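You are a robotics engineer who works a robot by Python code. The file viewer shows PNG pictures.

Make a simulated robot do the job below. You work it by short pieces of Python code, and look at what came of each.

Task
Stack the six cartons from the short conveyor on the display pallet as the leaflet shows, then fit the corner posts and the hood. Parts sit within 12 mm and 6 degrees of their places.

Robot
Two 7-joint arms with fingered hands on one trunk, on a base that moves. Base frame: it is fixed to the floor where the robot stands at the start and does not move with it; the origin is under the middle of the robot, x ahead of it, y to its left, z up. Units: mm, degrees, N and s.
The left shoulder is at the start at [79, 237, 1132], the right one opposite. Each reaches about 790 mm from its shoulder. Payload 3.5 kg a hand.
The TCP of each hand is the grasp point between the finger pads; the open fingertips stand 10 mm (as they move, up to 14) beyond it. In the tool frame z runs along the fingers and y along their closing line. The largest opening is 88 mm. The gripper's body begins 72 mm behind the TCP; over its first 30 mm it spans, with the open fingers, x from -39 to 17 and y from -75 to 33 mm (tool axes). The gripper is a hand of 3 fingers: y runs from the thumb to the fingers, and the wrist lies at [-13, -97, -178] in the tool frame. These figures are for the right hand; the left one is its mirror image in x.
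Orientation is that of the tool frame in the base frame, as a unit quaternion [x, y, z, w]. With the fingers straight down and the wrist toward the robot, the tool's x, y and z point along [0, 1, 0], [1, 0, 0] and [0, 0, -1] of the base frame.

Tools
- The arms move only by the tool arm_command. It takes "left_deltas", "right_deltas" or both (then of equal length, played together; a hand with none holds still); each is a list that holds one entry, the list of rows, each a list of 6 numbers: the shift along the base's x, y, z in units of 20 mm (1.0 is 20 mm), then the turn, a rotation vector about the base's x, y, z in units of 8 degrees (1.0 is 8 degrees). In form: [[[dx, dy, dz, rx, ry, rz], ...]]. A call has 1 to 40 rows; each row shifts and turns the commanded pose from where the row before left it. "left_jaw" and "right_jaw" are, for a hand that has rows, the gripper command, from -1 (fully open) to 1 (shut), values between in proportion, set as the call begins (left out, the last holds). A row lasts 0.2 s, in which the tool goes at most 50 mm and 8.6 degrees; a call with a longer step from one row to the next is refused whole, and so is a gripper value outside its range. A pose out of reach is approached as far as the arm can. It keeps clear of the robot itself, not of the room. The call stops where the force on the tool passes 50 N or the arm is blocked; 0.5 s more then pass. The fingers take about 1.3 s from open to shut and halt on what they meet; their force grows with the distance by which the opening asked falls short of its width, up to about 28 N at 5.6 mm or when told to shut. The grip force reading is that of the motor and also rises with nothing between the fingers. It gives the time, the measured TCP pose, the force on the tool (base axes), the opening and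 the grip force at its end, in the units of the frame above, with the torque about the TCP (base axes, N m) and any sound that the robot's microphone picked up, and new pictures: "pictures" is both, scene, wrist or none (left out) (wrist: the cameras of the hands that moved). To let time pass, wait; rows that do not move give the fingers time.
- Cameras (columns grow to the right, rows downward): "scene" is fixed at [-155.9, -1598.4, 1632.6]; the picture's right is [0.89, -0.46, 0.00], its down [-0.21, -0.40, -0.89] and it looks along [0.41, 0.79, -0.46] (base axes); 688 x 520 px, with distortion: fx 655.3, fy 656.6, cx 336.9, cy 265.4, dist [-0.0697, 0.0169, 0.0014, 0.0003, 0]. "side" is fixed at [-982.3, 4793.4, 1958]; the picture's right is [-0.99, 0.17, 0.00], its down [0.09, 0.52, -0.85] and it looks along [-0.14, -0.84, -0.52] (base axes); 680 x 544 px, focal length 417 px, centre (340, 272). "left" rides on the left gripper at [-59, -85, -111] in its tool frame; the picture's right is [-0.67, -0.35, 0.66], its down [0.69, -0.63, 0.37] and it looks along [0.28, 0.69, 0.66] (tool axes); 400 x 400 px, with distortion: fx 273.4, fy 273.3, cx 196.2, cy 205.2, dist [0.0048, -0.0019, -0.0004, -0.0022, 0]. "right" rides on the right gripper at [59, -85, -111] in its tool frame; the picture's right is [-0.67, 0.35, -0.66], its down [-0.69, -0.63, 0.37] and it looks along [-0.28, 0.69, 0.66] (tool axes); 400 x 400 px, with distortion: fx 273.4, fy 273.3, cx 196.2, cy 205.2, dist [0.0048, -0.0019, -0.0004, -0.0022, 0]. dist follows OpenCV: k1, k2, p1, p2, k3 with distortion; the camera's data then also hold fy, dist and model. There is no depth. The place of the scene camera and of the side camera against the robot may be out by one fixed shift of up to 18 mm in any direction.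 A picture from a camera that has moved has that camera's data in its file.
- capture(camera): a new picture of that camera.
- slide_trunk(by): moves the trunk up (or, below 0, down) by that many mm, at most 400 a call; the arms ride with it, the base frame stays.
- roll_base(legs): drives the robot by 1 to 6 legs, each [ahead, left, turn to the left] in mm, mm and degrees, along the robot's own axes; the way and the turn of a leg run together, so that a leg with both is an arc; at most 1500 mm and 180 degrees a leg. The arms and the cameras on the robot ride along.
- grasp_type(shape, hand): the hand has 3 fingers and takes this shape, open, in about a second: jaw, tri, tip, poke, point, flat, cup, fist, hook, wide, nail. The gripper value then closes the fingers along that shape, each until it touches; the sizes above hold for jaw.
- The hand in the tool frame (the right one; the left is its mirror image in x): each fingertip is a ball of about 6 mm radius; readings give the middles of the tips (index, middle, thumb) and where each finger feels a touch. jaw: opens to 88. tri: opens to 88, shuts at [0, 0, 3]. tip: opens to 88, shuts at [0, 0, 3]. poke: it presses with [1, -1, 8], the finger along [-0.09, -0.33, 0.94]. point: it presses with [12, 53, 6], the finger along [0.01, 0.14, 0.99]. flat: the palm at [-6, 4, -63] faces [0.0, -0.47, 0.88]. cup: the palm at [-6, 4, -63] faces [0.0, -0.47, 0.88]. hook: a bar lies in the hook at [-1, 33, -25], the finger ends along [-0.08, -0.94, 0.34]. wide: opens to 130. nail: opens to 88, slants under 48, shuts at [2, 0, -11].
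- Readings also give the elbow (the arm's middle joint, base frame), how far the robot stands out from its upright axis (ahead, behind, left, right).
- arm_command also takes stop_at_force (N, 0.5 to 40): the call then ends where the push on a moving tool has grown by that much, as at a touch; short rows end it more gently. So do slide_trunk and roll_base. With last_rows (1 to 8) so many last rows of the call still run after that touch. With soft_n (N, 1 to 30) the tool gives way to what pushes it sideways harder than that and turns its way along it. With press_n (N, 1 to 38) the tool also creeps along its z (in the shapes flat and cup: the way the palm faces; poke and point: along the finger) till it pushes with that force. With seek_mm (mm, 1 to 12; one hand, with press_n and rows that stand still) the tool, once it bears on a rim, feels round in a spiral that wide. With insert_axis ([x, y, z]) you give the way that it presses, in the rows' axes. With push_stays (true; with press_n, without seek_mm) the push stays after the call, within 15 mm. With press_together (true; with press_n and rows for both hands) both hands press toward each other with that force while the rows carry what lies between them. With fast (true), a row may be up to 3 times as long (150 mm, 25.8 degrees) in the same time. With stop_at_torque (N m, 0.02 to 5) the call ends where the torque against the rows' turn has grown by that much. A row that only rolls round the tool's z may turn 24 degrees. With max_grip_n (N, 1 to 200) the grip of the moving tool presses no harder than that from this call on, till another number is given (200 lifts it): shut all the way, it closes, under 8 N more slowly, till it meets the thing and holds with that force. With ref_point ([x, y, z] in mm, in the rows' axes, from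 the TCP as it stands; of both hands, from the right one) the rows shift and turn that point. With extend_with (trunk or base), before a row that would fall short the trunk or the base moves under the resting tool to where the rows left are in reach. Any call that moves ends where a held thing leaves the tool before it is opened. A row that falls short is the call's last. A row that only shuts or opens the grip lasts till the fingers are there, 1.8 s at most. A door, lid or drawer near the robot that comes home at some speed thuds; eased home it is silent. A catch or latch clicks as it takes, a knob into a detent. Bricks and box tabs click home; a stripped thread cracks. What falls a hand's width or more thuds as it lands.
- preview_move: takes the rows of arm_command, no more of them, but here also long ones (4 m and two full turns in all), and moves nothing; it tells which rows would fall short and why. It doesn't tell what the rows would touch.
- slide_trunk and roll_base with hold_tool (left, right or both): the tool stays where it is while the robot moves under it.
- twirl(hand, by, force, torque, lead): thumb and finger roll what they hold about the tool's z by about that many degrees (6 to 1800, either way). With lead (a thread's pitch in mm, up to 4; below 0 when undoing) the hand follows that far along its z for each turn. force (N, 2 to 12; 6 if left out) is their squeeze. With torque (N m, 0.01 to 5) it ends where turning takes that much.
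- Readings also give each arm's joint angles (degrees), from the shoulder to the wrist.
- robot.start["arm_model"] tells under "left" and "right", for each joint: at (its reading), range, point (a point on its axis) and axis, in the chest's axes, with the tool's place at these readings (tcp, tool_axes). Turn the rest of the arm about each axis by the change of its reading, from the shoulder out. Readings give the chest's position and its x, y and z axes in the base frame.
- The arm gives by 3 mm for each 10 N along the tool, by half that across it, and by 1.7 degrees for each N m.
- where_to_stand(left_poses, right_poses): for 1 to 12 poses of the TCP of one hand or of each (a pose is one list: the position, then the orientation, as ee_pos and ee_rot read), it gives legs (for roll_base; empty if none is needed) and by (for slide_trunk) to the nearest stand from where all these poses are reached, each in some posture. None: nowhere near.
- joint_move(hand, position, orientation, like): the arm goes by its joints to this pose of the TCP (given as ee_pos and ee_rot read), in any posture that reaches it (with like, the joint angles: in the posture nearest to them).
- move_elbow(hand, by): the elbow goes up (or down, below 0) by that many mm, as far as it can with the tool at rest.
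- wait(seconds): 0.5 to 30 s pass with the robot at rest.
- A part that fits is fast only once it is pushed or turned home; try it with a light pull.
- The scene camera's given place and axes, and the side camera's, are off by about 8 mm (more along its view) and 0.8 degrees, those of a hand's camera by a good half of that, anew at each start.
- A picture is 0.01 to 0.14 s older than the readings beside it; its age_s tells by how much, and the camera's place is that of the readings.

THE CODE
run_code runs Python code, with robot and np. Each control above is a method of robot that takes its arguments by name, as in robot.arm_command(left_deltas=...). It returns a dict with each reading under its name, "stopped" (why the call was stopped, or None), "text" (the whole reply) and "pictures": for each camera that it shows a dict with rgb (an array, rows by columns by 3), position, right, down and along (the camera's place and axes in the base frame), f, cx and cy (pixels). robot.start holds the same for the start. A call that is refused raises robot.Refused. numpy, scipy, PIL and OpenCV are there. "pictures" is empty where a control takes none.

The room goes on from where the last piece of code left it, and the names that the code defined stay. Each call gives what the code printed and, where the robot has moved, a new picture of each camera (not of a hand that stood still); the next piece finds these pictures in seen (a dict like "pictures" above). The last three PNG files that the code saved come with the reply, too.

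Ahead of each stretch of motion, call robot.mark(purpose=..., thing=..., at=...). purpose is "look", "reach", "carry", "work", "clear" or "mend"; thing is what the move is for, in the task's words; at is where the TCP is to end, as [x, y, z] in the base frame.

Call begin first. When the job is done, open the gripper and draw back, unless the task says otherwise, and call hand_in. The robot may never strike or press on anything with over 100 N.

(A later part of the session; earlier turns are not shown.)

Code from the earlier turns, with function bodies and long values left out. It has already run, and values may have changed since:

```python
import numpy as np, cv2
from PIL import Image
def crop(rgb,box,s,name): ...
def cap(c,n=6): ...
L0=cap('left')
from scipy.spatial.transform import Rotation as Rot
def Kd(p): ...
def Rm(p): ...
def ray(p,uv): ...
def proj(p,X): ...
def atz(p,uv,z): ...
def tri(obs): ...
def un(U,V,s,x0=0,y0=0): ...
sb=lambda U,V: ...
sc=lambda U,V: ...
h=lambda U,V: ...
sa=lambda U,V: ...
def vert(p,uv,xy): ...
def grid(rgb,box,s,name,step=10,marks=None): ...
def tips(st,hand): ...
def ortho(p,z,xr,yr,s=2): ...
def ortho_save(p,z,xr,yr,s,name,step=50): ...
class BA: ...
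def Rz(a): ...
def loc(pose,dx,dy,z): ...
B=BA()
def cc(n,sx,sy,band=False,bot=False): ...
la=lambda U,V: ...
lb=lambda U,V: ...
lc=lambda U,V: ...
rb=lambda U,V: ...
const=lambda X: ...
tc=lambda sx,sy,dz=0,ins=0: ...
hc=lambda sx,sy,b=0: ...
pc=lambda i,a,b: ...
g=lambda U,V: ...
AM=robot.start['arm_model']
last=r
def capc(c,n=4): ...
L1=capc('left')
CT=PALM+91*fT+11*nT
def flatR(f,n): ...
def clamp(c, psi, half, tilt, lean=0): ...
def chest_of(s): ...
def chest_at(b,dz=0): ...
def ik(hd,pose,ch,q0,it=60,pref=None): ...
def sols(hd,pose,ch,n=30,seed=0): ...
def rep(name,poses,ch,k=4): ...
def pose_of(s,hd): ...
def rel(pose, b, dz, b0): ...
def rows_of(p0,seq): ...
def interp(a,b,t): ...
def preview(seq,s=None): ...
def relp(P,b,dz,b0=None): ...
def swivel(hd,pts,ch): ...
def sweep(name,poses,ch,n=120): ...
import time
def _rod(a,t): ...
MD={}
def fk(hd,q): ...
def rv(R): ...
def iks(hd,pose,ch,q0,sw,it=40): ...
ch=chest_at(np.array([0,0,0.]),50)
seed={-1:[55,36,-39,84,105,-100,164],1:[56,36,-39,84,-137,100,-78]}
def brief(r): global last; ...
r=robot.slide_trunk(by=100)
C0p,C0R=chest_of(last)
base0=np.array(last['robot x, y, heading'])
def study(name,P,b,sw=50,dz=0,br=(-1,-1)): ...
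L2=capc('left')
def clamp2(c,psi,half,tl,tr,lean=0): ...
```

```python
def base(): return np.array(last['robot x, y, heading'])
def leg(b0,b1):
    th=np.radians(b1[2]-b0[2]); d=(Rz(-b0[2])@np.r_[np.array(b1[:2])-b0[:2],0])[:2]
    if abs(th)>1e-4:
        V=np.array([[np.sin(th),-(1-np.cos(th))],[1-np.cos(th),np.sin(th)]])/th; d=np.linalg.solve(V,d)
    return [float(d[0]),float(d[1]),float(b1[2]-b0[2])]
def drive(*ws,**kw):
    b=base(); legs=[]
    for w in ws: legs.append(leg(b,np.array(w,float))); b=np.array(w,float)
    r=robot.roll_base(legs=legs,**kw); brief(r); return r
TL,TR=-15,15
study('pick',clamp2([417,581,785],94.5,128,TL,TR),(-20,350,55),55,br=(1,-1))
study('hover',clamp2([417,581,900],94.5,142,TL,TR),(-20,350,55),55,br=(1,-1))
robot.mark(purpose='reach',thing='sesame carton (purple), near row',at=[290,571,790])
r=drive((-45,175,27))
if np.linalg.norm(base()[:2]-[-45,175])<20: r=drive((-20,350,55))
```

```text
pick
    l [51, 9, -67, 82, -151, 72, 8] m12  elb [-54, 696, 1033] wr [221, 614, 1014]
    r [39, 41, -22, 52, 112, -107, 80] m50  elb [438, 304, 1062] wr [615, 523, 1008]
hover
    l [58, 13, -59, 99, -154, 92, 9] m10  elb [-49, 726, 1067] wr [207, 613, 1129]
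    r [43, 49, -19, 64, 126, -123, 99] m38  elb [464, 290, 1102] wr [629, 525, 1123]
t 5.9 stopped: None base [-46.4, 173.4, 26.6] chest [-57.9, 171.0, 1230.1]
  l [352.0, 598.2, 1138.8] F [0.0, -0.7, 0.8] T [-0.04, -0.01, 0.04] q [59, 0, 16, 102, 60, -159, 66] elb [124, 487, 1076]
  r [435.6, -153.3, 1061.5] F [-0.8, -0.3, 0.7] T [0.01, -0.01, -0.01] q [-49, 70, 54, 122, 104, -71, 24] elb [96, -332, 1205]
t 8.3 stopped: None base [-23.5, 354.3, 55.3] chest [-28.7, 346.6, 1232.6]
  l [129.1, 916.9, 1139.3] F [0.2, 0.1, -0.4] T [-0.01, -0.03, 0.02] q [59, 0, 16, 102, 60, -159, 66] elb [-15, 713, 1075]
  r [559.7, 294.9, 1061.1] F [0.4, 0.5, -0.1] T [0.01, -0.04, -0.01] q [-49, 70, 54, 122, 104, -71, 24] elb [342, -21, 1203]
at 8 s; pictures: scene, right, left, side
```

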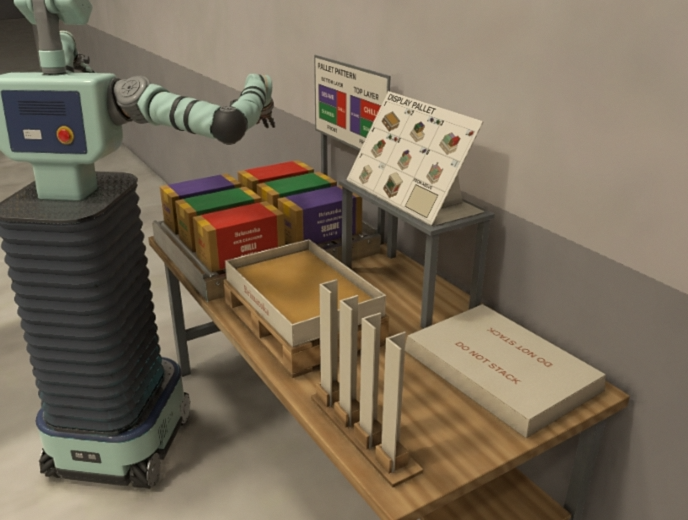

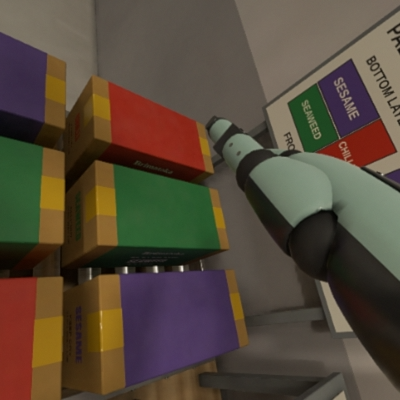

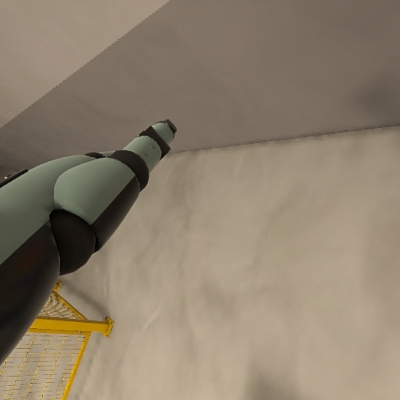

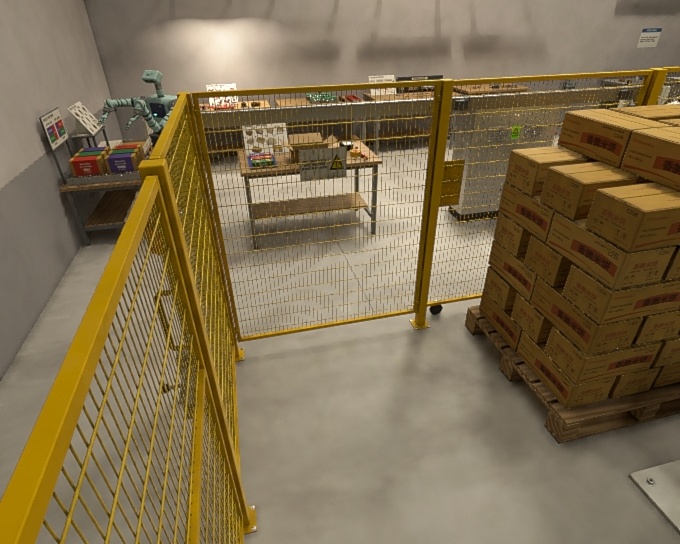

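```python
S3=capc('scene');R3=capc('right'); st3=last
from scipy.ndimage import map_coordinates, gaussian_filter
polyR=np.array([(200,112),(228,106),(254,138),(290,142),(340,146),(400,165),(400,400),(368,392),(300,292),(262,248),(228,194),(200,138)])
polyL=np.array([(184,116),(156,110),(130,142),(95,146),(45,148),(0,165),(0,385),(22,360),(88,285),(124,245),(156,194),(184,142)])
def handmask(p):
    m=np.zeros(p['rgb'].shape[:2],np.uint8)
    if 'poly' in p:
        for q in p['poly']: cv2.fillPoly(m,[np.array(q,np.int32)],1)
    if p['cam']=='right' and not p.get('nohand'): cv2.fillPoly(m,[polyR.astype(np.int32)],1)
    if p['cam']=='left' and not p.get('nohand'): cv2.fillPoly(m,[polyL.astype(np.int32)],1)
    return m
def hidden(cam,X,boxes):
    o=cam['position']; d=X-o; hid=np.zeros(len(X),bool)
    for c,R,hf in boxes:
        ol=R.T@(o-c); dl=d@R; hf=np.array(hf)-1.0
        with np.errstate(divide='ignore',invalid='ignore'):
            t1=(-hf-ol)/dl; t2=(hf-ol)/dl
        tn=np.minimum(t1,t2).max(1); tf=np.maximum(t1,t2).min(1)
        hid|=(tn<tf)&(tn<1)&(tf>0)
    return hid
def ztop_of(v,n): return v['z_'+n][0] if 'z_'+n in v else v['ztop'][0]
def cpt(n,a,b,c=0,band=False,tape=False):
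    return lambda v:loc(v[n],a*(v['LWH'][0]/2-(v['band'][0] if band else 0)),b*(v['tape'][0]/2 if tape else v['LWH'][1]/2),ztop_of(v,n)-c*v['LWH'][2])
def cbox(n,v): return (np.r_[v[n][:2],ztop_of(v,n)-v['LWH'][2]/2],Rz(v[n][2]),v['LWH']/2)
def cedges(n,lo=.75):
    E=[]
    for s in (-1,1):
        E+=[(cpt(n,-1,s,band=1),cpt(n,1,s,band=1),8),(cpt(n,s,-1),cpt(n,s,1),6),(cpt(n,s,-1,band=1),cpt(n,s,1,band=1),6)]
        for t in (-1,1):
            E+=[(cpt(n,s,t,tape=1),cpt(n,s,t,band=1,tape=1),2),(cpt(n,s,t,band=1),cpt(n,s,t,lo,band=1),4),(cpt(n,s,t),cpt(n,s,t,lo),4)]
    return E
def find_edges(B,p,E,boxes,w=4,thr=5,tag=''):
    cam=B.cam(p); img=p.get('_f')
    if img is None: img=p['_f']=gaussian_filter(p['rgb'].astype(float),(.5,.5,0))
    m=handmask(p); Hh,Ww=m.shape; out=[]
    for f,g,k in E:
        a,b=f(B.v),g(B.v); ts=(np.arange(k)+.5)/k*.84+.08; X=a+np.outer(ts,b-a)
        cz=(X-cam['position'])@Rm(cam).T
        ok=(cz[:,2]>20)&(np.hypot(cz[:,0],cz[:,1])<1.15*cz[:,2])&~hidden(cam,X,boxes)
        if not ok.any(): continue
        uv=proj(cam,X); tg=proj(cam,X+(b-a)*.01)-uv; ln=np.linalg.norm(tg,axis=1); got=[]
        for i in np.where(ok)[0]:
            u=uv[i]
            if ln[i]<.05 or not(w+2<u[0]<Ww-w-3 and w+2<u[1]<Hh-w-3) or m[int(u[1]),int(u[0])]: continue
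            t=tg[i]/ln[i]; n=np.array([-t[1],t[0]]); ss=np.arange(-w-.5,w+.51,.25); hl=min(2.,ln[i]*100/k/3)
            P=u+ss[:,None,None]*n+np.linspace(-hl,hl,5)[None,:,None]*t
            prof=np.stack([map_coordinates(img[...,c],[P[...,1],P[...,0]],order=1,mode='nearest').mean(1) for c in range(3)],1)
            gr=np.linalg.norm(prof[4:]-prof[:-4],axis=1); s2=ss[2:-2]; j=np.argmax(gr*np.exp(-(s2/(1.3*w))**2))
            while 0<j<len(gr)-1 and max(gr[j-1],gr[j+1])>gr[j]: j+=1 if gr[j+1]>gr[j-1] else -1
            if gr[j]<thr or j<1 or j>len(gr)-2: continue
            sl=slice(max(j-3,0),j+4); ww=np.clip(gr[sl]-.6*gr[j],0,None); got.append(u+n*(s2[sl]@ww/ww.sum()))
        if got: out.append(('l',p,(f,g),np.array(got),.7 if p['cam']!='scene' else .8,tag))
    return out
def overlay(B,p,E,boxes,name,s=3,box=None,obs=None):
    cam=B.cam(p); x0,y0,x1,y1=box or (0,0,p['rgb'].shape[1],p['rgb'].shape[0])
    im=cv2.resize(p['rgb'][y0:y1,x0:x1],None,fx=s,fy=s,interpolation=cv2.INTER_CUBIC).copy()
    for f,g,k in E:
        X=f(B.v)+np.outer(np.linspace(0,1,4*k+1),g(B.v)-f(B.v)); cz=(X-cam['position'])@Rm(cam).T
        ok=(cz[:,2]>20)&(np.hypot(cz[:,0],cz[:,1])<1.15*cz[:,2])&~hidden(cam,X,boxes)
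        for u,v in proj(cam,X)[ok]: cv2.circle(im,(int(round((u-x0+.5)*s-.5)),int(round((v-y0+.5)*s-.5))),1,(0,255,255),-1)
    for o in obs or []:
        if o[1] is p:
            for u,v in np.atleast_2d(o[3]): cv2.circle(im,(int(round((u-x0+.5)*s-.5)),int(round((v-y0+.5)*s-.5))),3,(255,0,255),1)
    if name: Image.fromarray(im).save(name)
    return im
# faster residuals
def _res(s,v,detail=False):
    out=[];cc_={}
    for o in s.obs:
        k,p,f,uv,sig,tag=o
        if id(p) not in cc_: q=s.cam(p,v); cc_[id(p)]=(q['position'],Rm(q))
        pos,R=cc_[id(p)]
        key=id(uv)
        if key not in s.nc:
            K,d=Kd(p); s.nc[key]=(uv,cv2.undistortPoints(uv.reshape(-1,1,2),K,d)[:,0])
        n=s.nc[key][1]
        if k=='p': a=R@(f(v)-pos); r=(a[:2]/a[2]-n[0])*p['f']
        else:
            a=R@(f[0](v)-pos); b=R@(f[1](v)-pos); l=np.array([a[1]*b[2]-a[2]*b[1],a[2]*b[0]-a[0]*b[2],a[0]*b[1]-a[1]*b[0]]); r=(n@l[:2]+l[2])*(p['f']/np.hypot(l[0],l[1]))
        if detail: print(tag,p['cam'],r.round(1))
        out.append(r/sig)
    for n,(m,sg) in s.pr.items(): out.append((v[n]-m)/sg)
    for f in s.extra: out.append(np.atleast_1d(f(v)))
    return np.concatenate(out)
BA.res=_res; B.nc={}
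B.par('tape',43,10)
CN=['PB','GB','RB','RF','GF','PF']
E=sum([cedges(n) for n in CN],[]); boxes=[cbox(n,B.v) for n in CN]
overlay(B,R3,E,boxes,'a.png'); overlay(B,L2,E,boxes,'b.png'); overlay(B,S3,E,boxes,'c.png',5,(145,145,385,305))
```

```text
at 8 s; pictures: a.png, b.png, c.png
```

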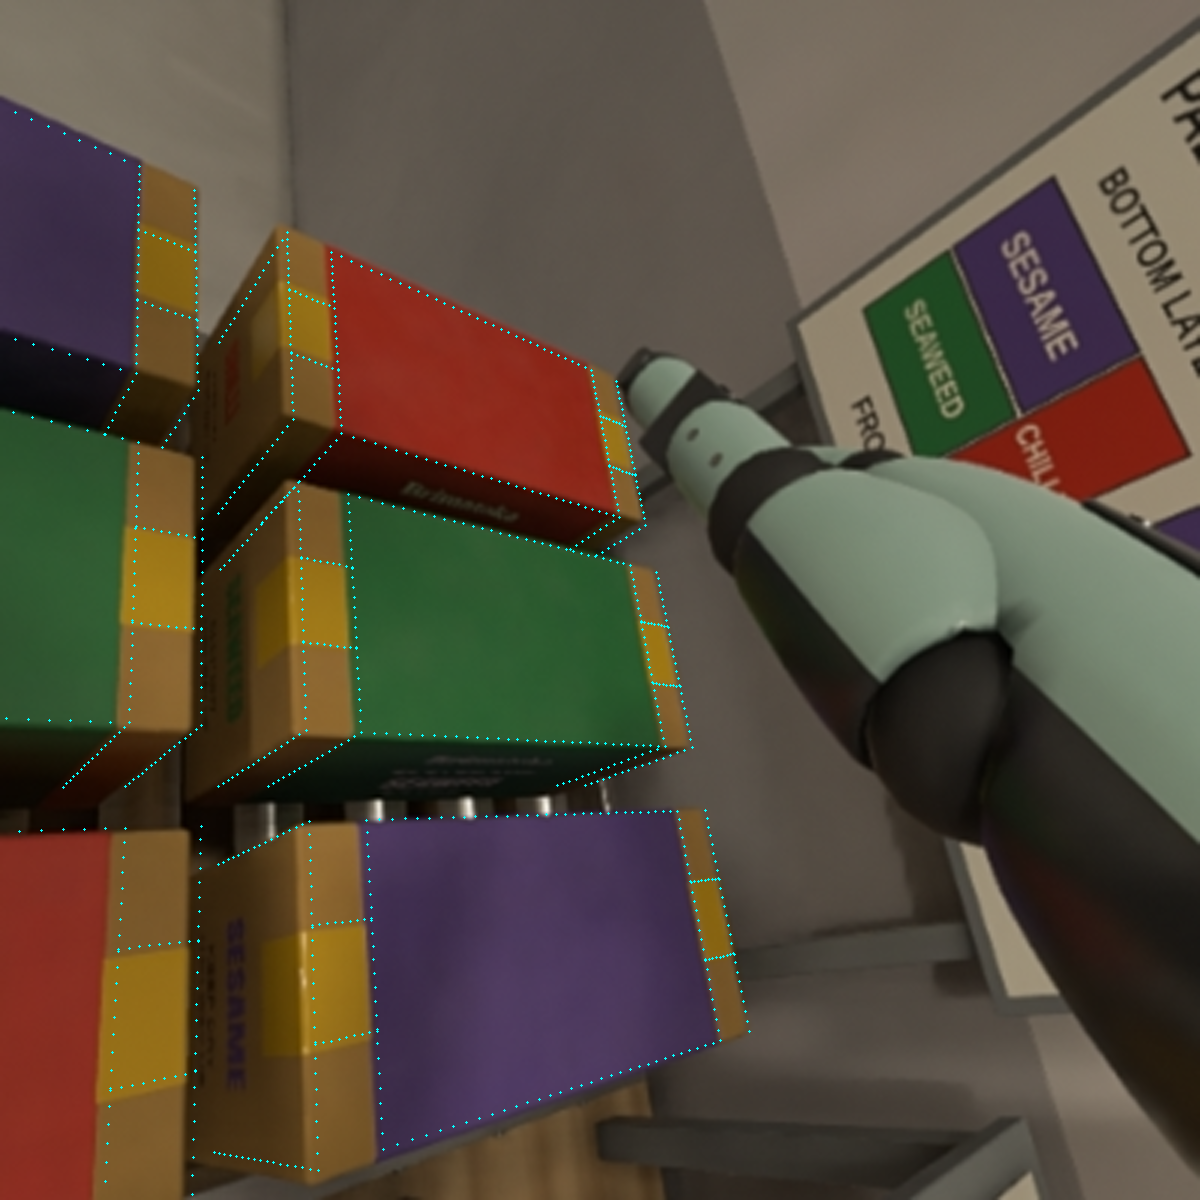

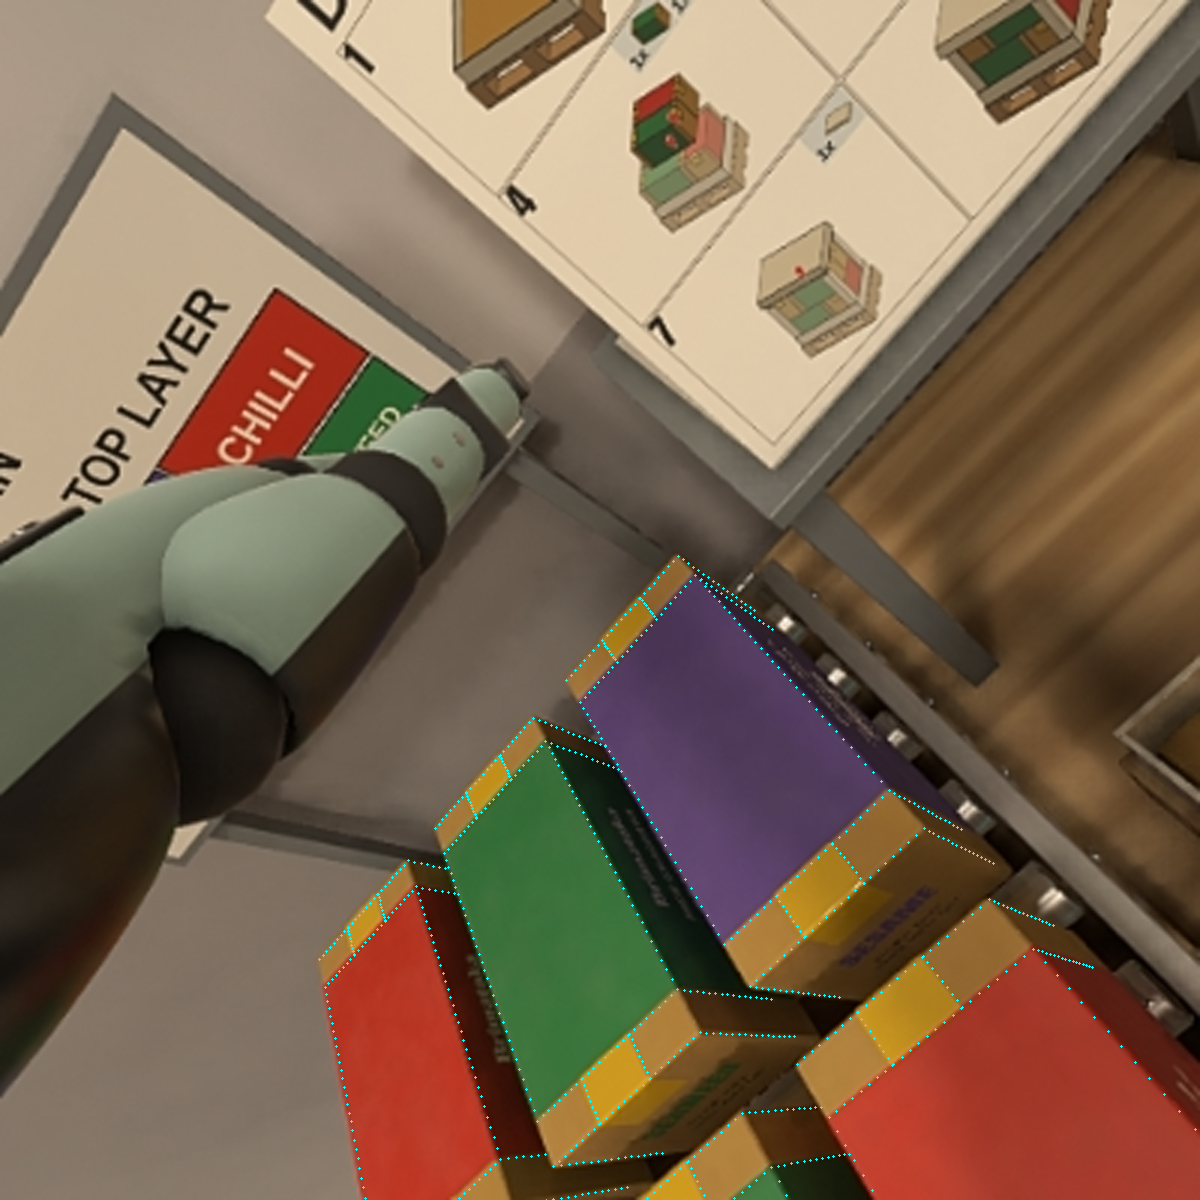

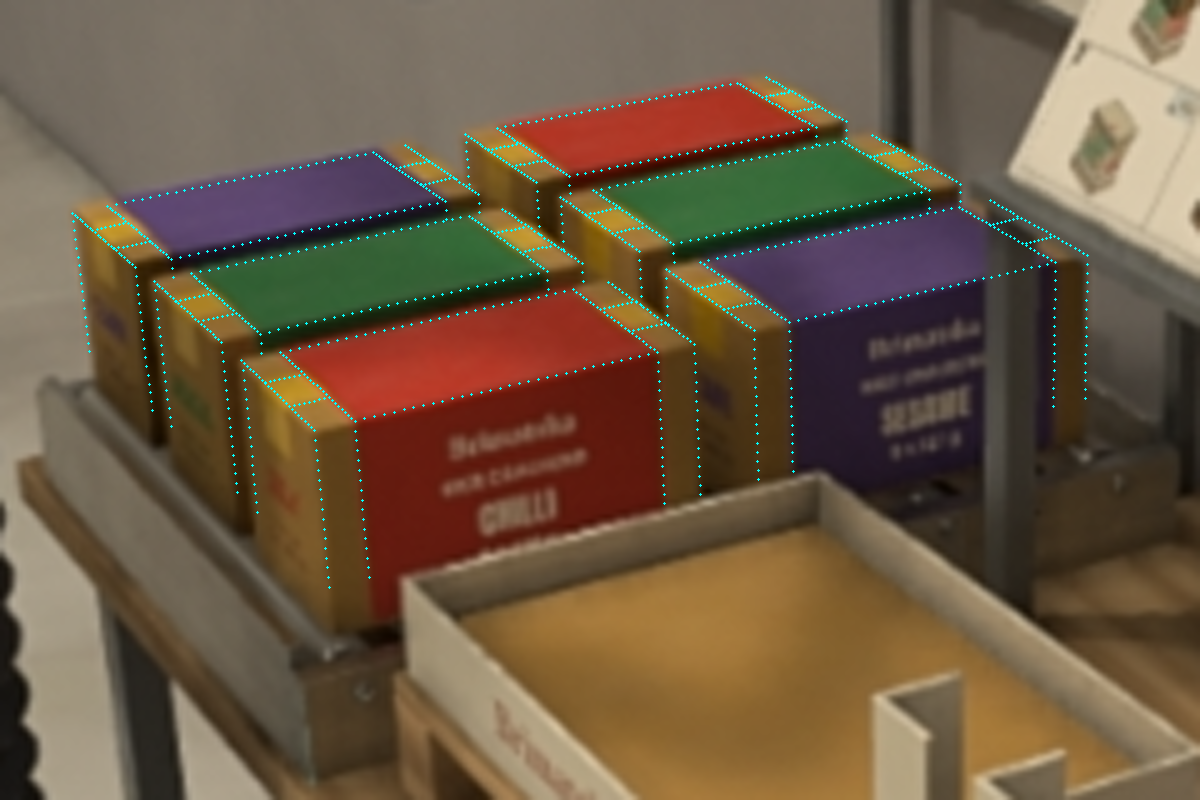

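```python
def addbase(p,s,name):
    p['base']=name; p['base_xy']=np.array(s['robot x, y, heading'][:2])
    if name not in B.v: B.par(name,np.zeros(3),[1.5,1.5,.15])
addbase(R3,st3,'b3')
S3['poly']=[[(338,175),(385,175),(385,270),(338,270)]]
man=[o for o in B.obs if o[5][:2] not in CN]
for it,w in enumerate((5,3,2)):
    boxes=[cbox(n,B.v) for n in CN]+[(np.r_[B.v['tray'][:2],693],Rz(B.v['tray'][2]),[143,206,79])]
    auto=[]
    for p in (R3,L1,L2): auto+=find_edges(B,p,E,boxes,w,tag='c')
    auto+=find_edges(B,S3,E,boxes,1.5,tag='c')
    B.obs=man+auto; t=time.time(); B.solve(); print(time.time()-t)
B.show()
overlay(B,R3,E,boxes,'a.png')
```

```text
cost 341.7 1111
3.0219361782073975
cost 181.1 1107
2.1674890518188477
cost 127.8 1103
2.331601142883301
c_scene [ -3.2 -10.2   7.5  -0.    0.4   0.2] +- [2.6 2.  4.9 0.1 0.1 0.1]
c_left [ 2.6 -2.8 -0.9  0.5 -0.3  0. ] +- [0.8 0.8 1.4 0.1 0.1 0.1]
c_right [ 1.6 -3.5  2.4  0.3 -0.2 -0.3] +- [0.8 0.8 1.5 0.1 0.1 0.1]
LWH [258.6 127.5 150. ] +- [ 0.6  0.3 30. ]
ztop [836.] +- [1.1]
band [26.9] +- [0.1]
PB [743.4 282.8   4.6] +- [1.5 1.3 0.1]
GB [730.3 447.5   4.5] +- [1.6 1.5 0.1]
RB [717.4 611.9   4.4] +- [1.8 1.8 0.2]
RF [444.2 259.2   4.5] +- [1.2 1.2 0.2]
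GF [431.2 424.5   4.5] +- [1.4 1.4 0.3]
PF [418.3 589.4   4.6] +- [1.6 1.7 0.3]
tray [ 498.4 -101.3    4.6] +- [1.1 0.9 0.2]
trayD [283.3 411.5 772. ] +- [1.4 2.  1.4]
hood [ 867.  -541.7    7.8] +- [3.2 2.  0.2]
hoodD [288.4 420.8 664.9 615.8] +- [2.3 2.  2.3 2.9]
postD [ 43.4 941.7] +- [0.5 0.9]
p0 [ 394.  -440.4    4.6] +- [1.1 1.  0.7]
p1 [ 400.3 -525.1    5.4] +- [1.2 0.9 1. ]
p2 [ 405.9 -609.8    4.4] +- [1.7 2.  1.8]
p3 [ 412.6 -693.1    4. ] +- [1.8 1.8 1.7]
tape [43.3] +- [0.3]
b3 [1.4 2.4 0. ] +- [1.2 1.5 0.1]
at 8 s; pictures: a.png
```

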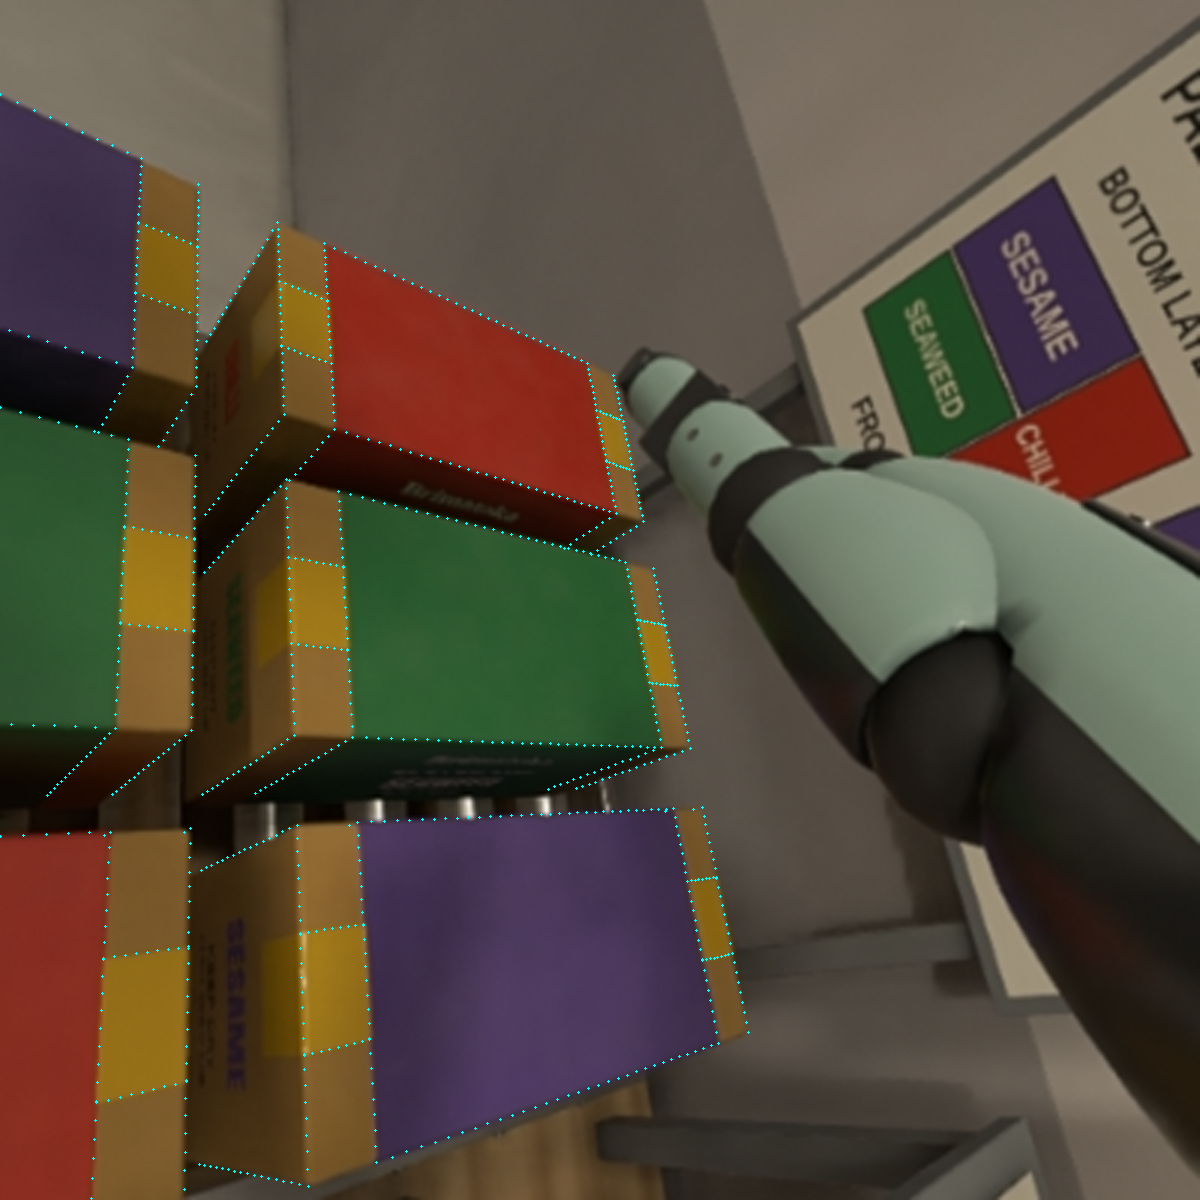

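```python
B.pt(L0,cpt('PB',-1,-1,1),la(984,407),.7,'H'); B.pt(S3,cpt('PB',1,-1,1),sa(1085,447),.7,'H'); B.pt(S3,cpt('RF',-1,-1,1),sa(333,633),.7,'H'); B.pt(S3,cpt('GF',-1,-1,1),sa(245,532),.7,'H');B.pt(S3,cpt('PF',-1,-1,1),sa(160,445),.7,'H')
B.solve(); B.show(['LWH','ztop','PF'])
TL,TR=-15,10
def plan(starts,wps,v=40,w=7,smooth=True):
    hands=list(starts); seq=[starts]+list(wps); seg=[]
    for a,b in zip(seq[:-1],seq[1:]):
        seg.append(max(max(np.linalg.norm(b[h_][0]-a[h_][0])/v,np.degrees(Rot.from_matrix(b[h_][1]@a[h_][1].T).magnitude())/w) for h_ in hands)+1e-6)
    cum=np.r_[0,np.cumsum(seg)]; Lt=cum[-1]
    n=int(np.ceil(Lt+1.5)) if (smooth and Lt>1.5) else int(np.ceil(Lt))
    sp=np.ones(n)
    if smooth and n>=4: sp[0]=.5; sp[-1]=.35; sp[-2]=.75
    ss=np.cumsum(sp)/sp.sum()*Lt; out=[]
    for s_ in ss:
        i=min(np.searchsorted(cum,s_,'right')-1,len(seg)-1); t=min((s_-cum[i])/seg[i],1)
        out.append({h_:interp(seq[i][h_],seq[i+1][h_],t) for h_ in hands})
    return out
def mkrows(wps,v=40,w=7,smooth=True,starts=None):
    starts=starts or {h_:pose_of(last,h_) for h_ in wps[0]}
    path=plan(starts,wps,v,w,smooth)
    return {h_+'_deltas':[rows_of(starts[h_],[q[h_] for q in path])] for h_ in starts},path
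def pv(wps,**kw):
    rows,path=mkrows(wps,**kw); t=robot.preview_move(**rows)['text']; t='\n'.join(l for l in t.split('\n') if 'fingertips at' not in l); print(len(path),'rows:',t); return 'every row is in reach' in t
def move(wps,v=40,w=7,smooth=True,starts=None,check=True,**kw):
    rows,path=mkrows(wps,v,w,smooth,starts)
    if check:
        t=robot.preview_move(**rows)['text']
        if 'every row is in reach' not in t: raise RuntimeError(t)
    r=robot.arm_command(**rows,**kw); brief(r)
    for h_ in wps[-1]:
        p,R=pose_of(r,h_); print('   err',h_[0],(p-wps[-1][h_][0]).round(1),np.degrees(rv(R@wps[-1][h_][1].T)).round(1))
    return r
def quat(R): return Rot.from_matrix(R).as_quat().tolist()
def cpose(n): return np.r_[B.v[n][:2],ztop_of(B.v,n)],B.v[n][2]
c,yaw=cpose('PF'); HL=B.v['LWH'][0]/2
hov=clamp2(c+[0,0,55],yaw+90,HL+7,TL,TR)
pv([{'right':hov['right']}])
rows,path=mkrows([{'right':hov['right']}]); print([ (p['right'][0]+p['right'][1]@CT).round().tolist() for p in path[::3]])
chn=chest_of(last)
ql,e,pts,m=iks('left',hov['left'],chn,seed[1],70); print(ql.round(),e,m)
q0=np.array(last['left_joint angles'])
for t in np.linspace(0,1,9):
    p,R,pts,_=fk('left',q0+(ql-q0)*t); print((chn[1]@p+chn[0]).round(),(chn[1]@(p+R@CT)+chn[0]).round(),(chn[1]@pts[5]+chn[0]).round())
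print(hov['left'][0])
```

```text
cost 135.2 1113
LWH [258.6 127.5 138.6] +- [0.6 0.3 1.4]
ztop [836.] +- [1.1]
PF [418.4 589.3   4.6] +- [1.6 1.7 0.3]
13 rows: every row is in reach
[[605.0, 371.0, 1064.0], [602.0, 436.0, 1016.0], [591.0, 498.0, 967.0], [572.0, 558.0, 921.0], [554.0, 600.0, 891.0]]
[  67.   17.  -70.   96. -142.   77.   20.] 0.051341827332809786 22.406660119542977
[ 126.  916. 1143.] [ 171.  981. 1154.] [  60.  844. 1321.]
[ 180.  929. 1188.] [ 212.  995. 1221.] [  99.  810. 1331.]
[ 228.  940. 1261.] [ 249.  988. 1321.] [ 134.  773. 1329.]
[ 273.  905. 1349.] [ 289.  914. 1426.] [ 165.  737. 1315.]
[ 323.  805. 1405.] [ 338.  767. 1473.] [ 190.  703. 1291.]
[ 371.  669. 1379.] [ 383.  596. 1408.] [ 208.  673. 1258.]
[ 397.  562. 1259.] [ 397.  485. 1238.] [ 219.  648. 1217.]
[ 383.  538. 1092.] [ 362.  485. 1037.] [ 221.  631. 1170.]
[328. 599. 954.] [283. 578. 891.] [ 214.  621. 1120.]
[327.46876624 598.79968367 953.6465844 ]
at 8 s; pictures: scene, side
```

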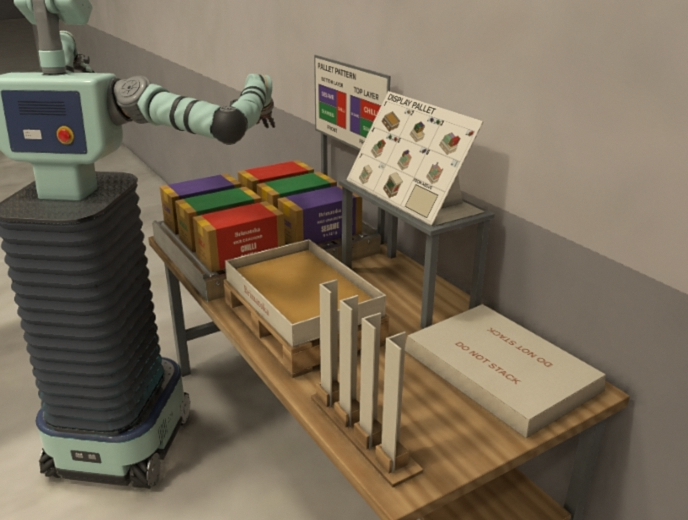

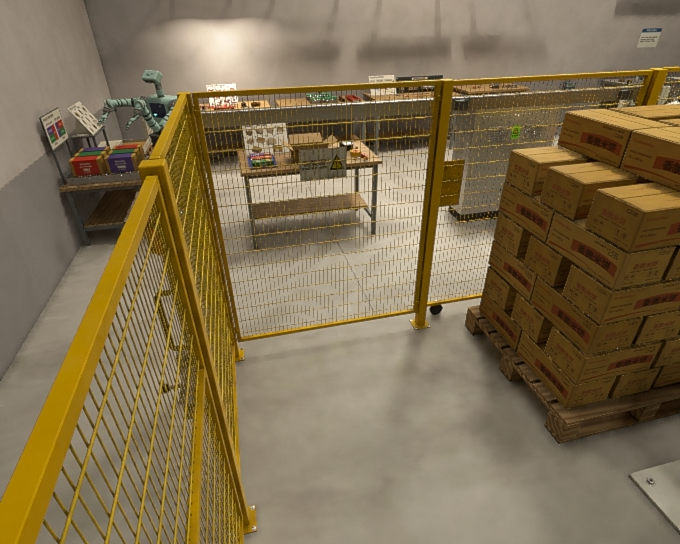

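```python
hov=clamp2(c+[0,0,85],yaw+90,HL+7,TL,TR)
ql,e,pts,m=iks('left',hov['left'],chn,seed[1],70)
robot.mark(purpose='reach',thing='sesame carton (purple), near row',at=hov['left'][0].round().tolist())
r=robot.joint_move(hand='left',position=hov['left'][0].tolist(),orientation=quat(hov['left'][1]),like=ql.tolist()); brief(r)
robot.mark(purpose='reach',thing='sesame carton (purple), near row',at=hov['right'][0].round().tolist())
r=move([{'right':hov['right']}])
```

```text
t 12.9 stopped: None base [-23.5, 354.1, 55.3] chest [-28.8, 344.5, 1230.6]
  l [327.4, 599.0, 983.7] F [-0.5, 0.9, 0.6] T [0.0, -0.03, 0.03] q [70, 18, -68, 100, -140, 80, 21] elb [-36, 768, 1133]
  r [560.0, 294.4, 1059.6] F [0.0, 0.9, 0.0] T [0.05, 0.01, 0.01] q [-49, 70, 54, 122, 104, -71, 24] elb [344, -23, 1203]
t 17.4 stopped: None base [-23.5, 354.1, 55.3] chest [-28.0, 345.9, 1231.3]
  l [327.6, 599.1, 984.1] F [-0.4, 0.5, 0.3] T [-0.01, -0.01, 0.0] q [70, 18, -68, 100, -140, 81, 21] elb [-39, 764, 1129]
  r [506.7, 586.9, 987.1] F [0.2, -0.4, 0.1] T [0.0, 0.02, 0.05] q [51, 57, -36, 67, 135, -118, 102] elb [481, 300, 1150]
  | right joints allow a turn about the tool's z of: [40.0, -100.0]
   err r [-2.2  1.6  2.2] [-0.1 -0.1  0.1]
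at 17 s; pictures: scene, right, left, side
```

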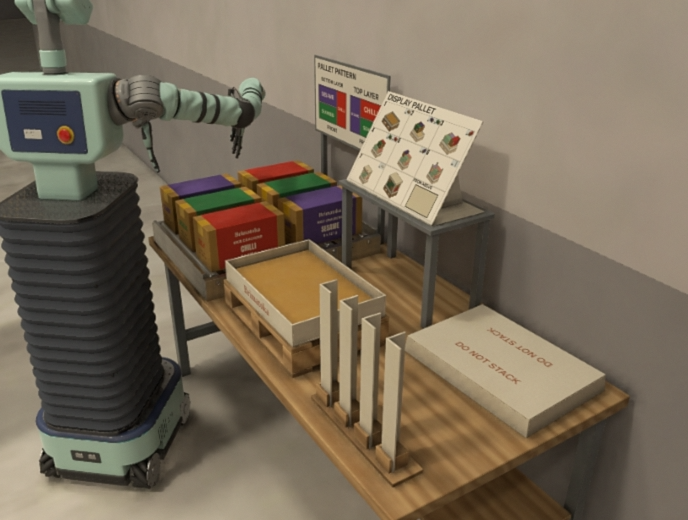

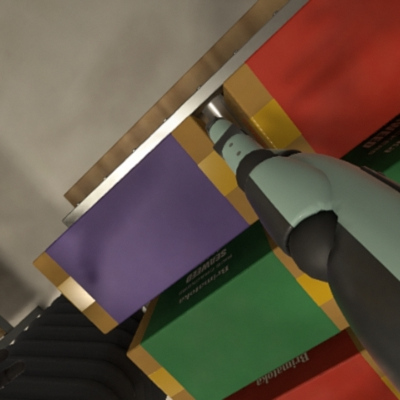

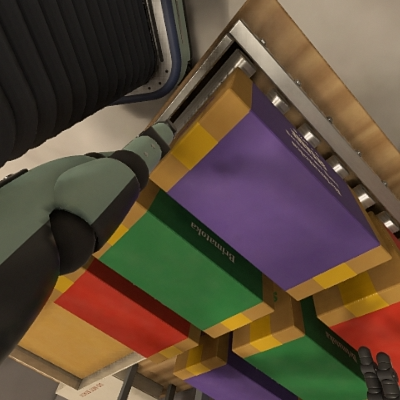

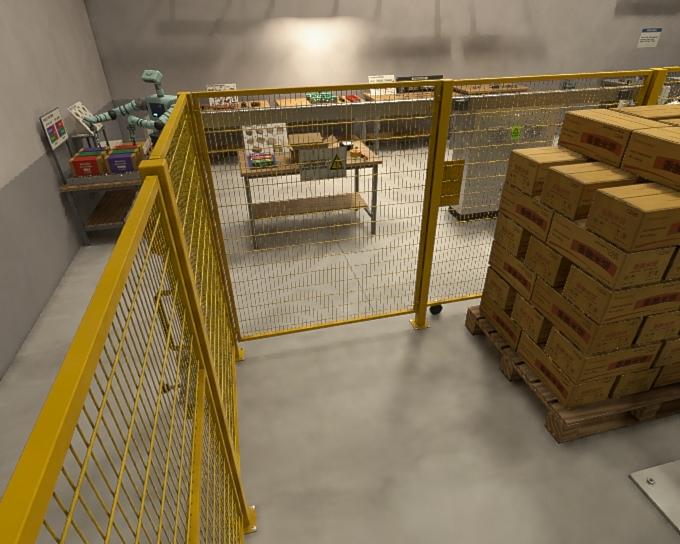

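```python
L4=capc('left');R4=capc('right');S4=capc('scene'); st4=last
addbase(L4,st4,'b3');addbase(R4,st4,'b3')
L4['poly']=[[(350,340),(400,340),(400,400),(350,400)]]
def refine(B,pics,E,boxfn,ws=(5,3,2),free=None,tag='c'):
    keep=[o for o in B.obs if not(any(o[1] is p for p in pics) and o[5]==tag)]
    for w in ws:
        new=[]
        for p in pics: new+=find_edges(B,p,E,boxfn(),w if p['cam']!='scene' else min(w,2),tag=tag)
        B.obs=keep+new; B.solve(free)
boxfn=lambda:[cbox(n,B.v) for n in CN]+[(np.r_[B.v['tray'][:2],693],Rz(B.v['tray'][2]),[143,206,79])]
refine(B,[L4,R4],E,boxfn); B.show(['c_scene','c_left','c_right','LWH','ztop','b3','tray','trayD']+CN)
a=overlay(B,L4,E,boxfn(),'a.png'); b=overlay(B,R4,E,boxfn(),'b.png')
print(last['left_fingertips'],last['right_fingertips'])
```

```text
cost 346.2 1420
cost 207.1 1418
cost 191.5 1423
c_scene [ -6.5 -11.3   3.1   0.    0.3   0.2] +- [2.1 1.8 3.6 0.1 0.1 0.1]
c_left [ 2.1 -2.3  1.2  0.3 -0.3 -0. ] +- [0.5 0.5 0.4 0.  0.  0. ]
c_right [ 2.  -3.9  6.   0.3 -0.4 -0.3] +- [0.5 0.6 0.5 0.1 0.1 0.1]
LWH [259.2 127.6 138.9] +- [0.3 0.2 1.4]
ztop [834.7] +- [0.4]
b3 [ 0.8  2.1 -0. ] +- [0.5 1.1 0.1]
tray [ 499.3 -102.4    4.5] +- [0.9 0.4 0.1]
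trayD [284.3 415.1 771.8] +- [1.2 1.2 1.1]
PB [746.5 283.    4.5] +- [0.5 0.5 0.1]
GB [733.8 447.9   4.4] +- [0.4 0.5 0.1]
RB [721.2 612.3   4.4] +- [0.5 0.6 0.1]
RF [446.6 260.5   4.2] +- [0.4 0.5 0.2]
GF [433.8 424.9   4.5] +- [0.4 0.5 0.1]
PF [421.3 589.5   4.4] +- [0.4 0.6 0.1]
[[-9.3, 78.1, -17.4], [9.1, 89.1, -18.0], [-33.9, 47.1, -38.7]] [[9.2, 78.3, -17.9], [-9.2, 89.2, -16.4], [33.5, 46.7, -39.4]]
at 17 s; pictures: a.png, b.png
```

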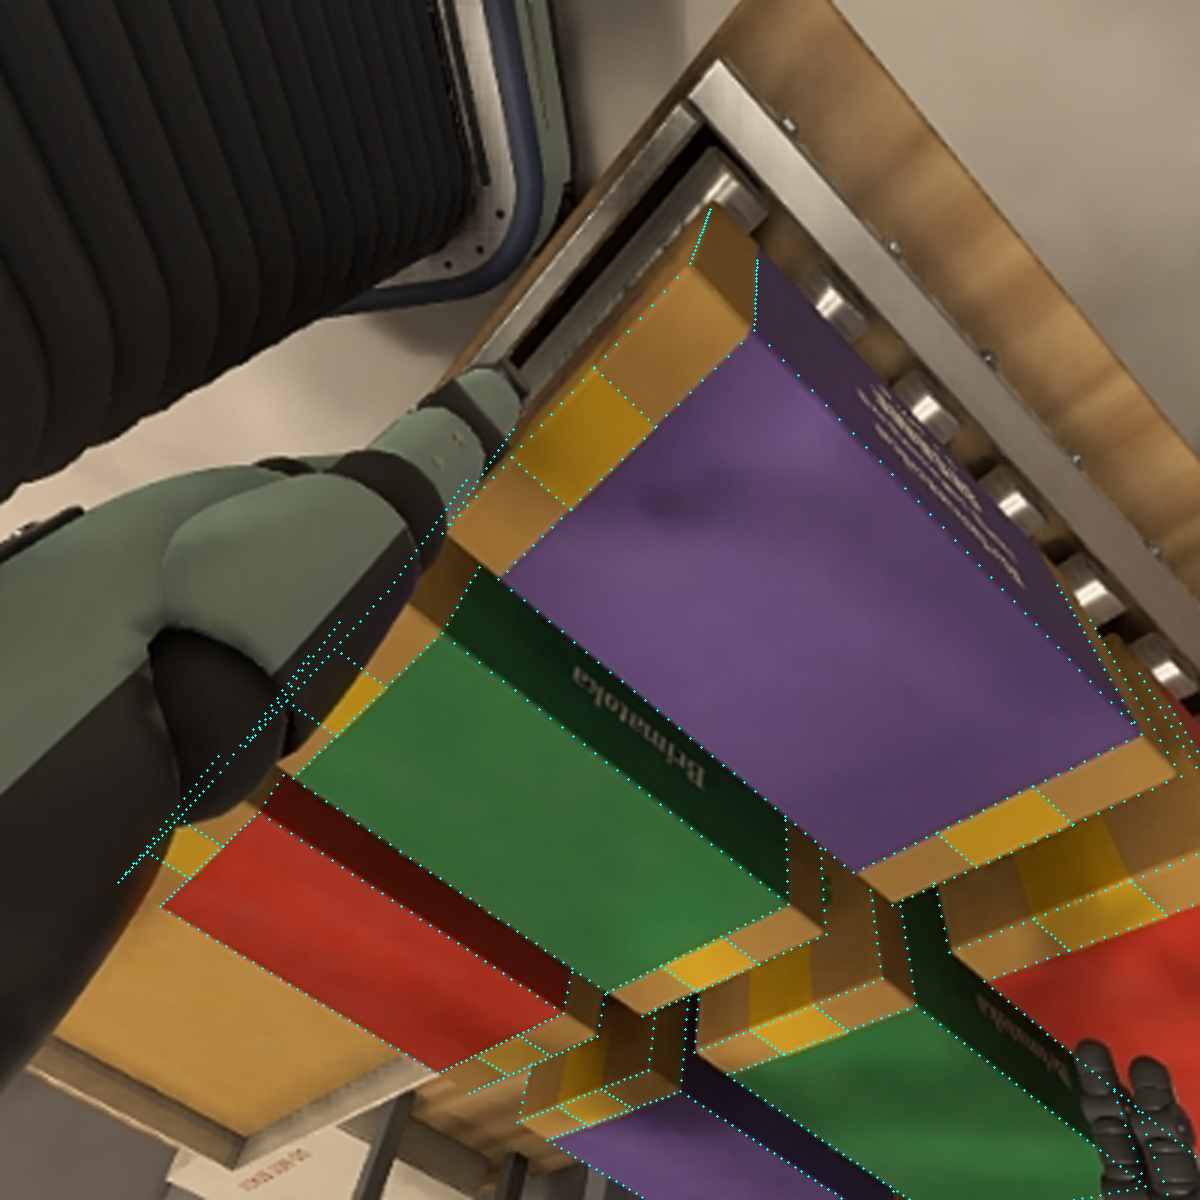

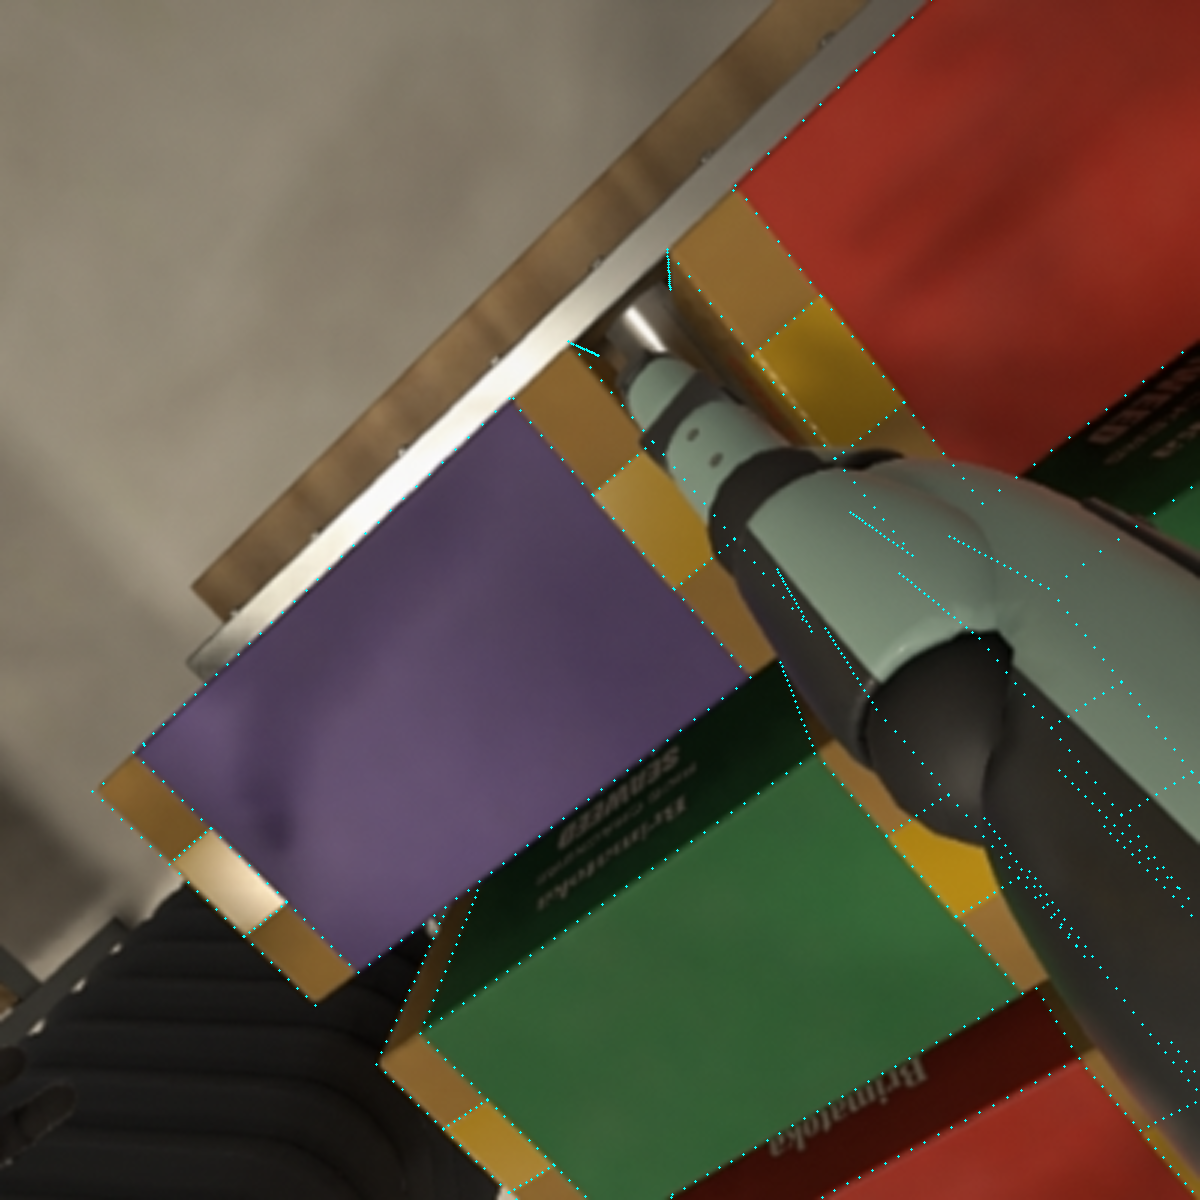

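```python
def toread(c,yaw,bn,bxy):
    b=B.v[bn]; o=np.r_[bxy[:2],0]; return Rz(-b[2])@(np.array(c)-o-np.r_[b[:2],0])+o,yaw-b[2]
c,yaw=toread(*cpose('PF'),'b3',base()); HL=B.v['LWH'][0]/2; DEP=58
robot.mark(purpose='reach',thing='sesame carton (purple), near row',at=clamp2(c-[0,0,DEP],yaw+90,HL+5,TL,TR)['right'][0].round().tolist())
r=move([clamp2(c+[0,0,20],yaw+90,HL+6,TL,TR)],v=30)
r=move([clamp2(c-[0,0,DEP],yaw+90,HL+5,TL,TR)],v=10,stop_at_force=6)
print(last['left_fingertips'],last['right_fingertips'])
```

```text
t 18.7 stopped: None base [-23.5, 354.1, 55.3] chest [-28.1, 345.9, 1231.4]
  l [330.3, 596.7, 916.9] F [-0.4, -0.8, 0.3] T [-0.02, -0.01, -0.06] q [64, 15, -72, 94, -143, 73, 20] elb [-42, 745, 1094]
  r [510.6, 582.5, 918.0] F [-0.9, 0.2, 0.6] T [-0.01, -0.02, 0.01] q [47, 51, -36, 59, 127, -111, 92] elb [467, 308, 1118]
  | left joints allow a turn about the tool's z of: [70.0, -140.0]
  | right joints allow a turn about the tool's z of: [40.0, -80.0]
   err l [ 0.2 -0.9 -0.4] [ 0.   0.  -0.3]
   err r [ 0.5 -1.  -0.5] [-0.2  0.1 -0. ]
t 22.3 stopped: None base [-23.5, 354.1, 55.3] chest [-28.2, 345.9, 1231.5]
  l [330.5, 598.3, 839.8] F [-0.1, -0.5, 0.8] T [0.02, -0.01, -0.01] q [58, 12, -77, 83, -144, 63, 18] elb [-47, 724, 1058]
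  r [510.8, 582.8, 840.2] F [-0.8, 0.2, -0.4] T [-0.01, -0.01, -0.02] q [46, 43, -36, 45, 117, -103, 78] elb [450, 333, 1087]
  | left joints allow a turn about the tool's z of: [60.0, -140.0]
  | right joints allow a turn about the tool's z of: [30.0, -60.0]
   err l [-0.6  0.6  0.5] [ 0.  -0.   0.2]
   err r [ 1.7 -0.6 -0.3] [ 0.3 -0.2  0. ]
[[-9.3, 78.1, -17.4], [9.1, 89.1, -18.0], [-33.9, 47.1, -38.7]] [[9.2, 78.3, -17.9], [-9.2, 89.2, -16.4], [33.5, 46.7, -39.4]]
at 22 s; pictures: scene, right, left, side
```

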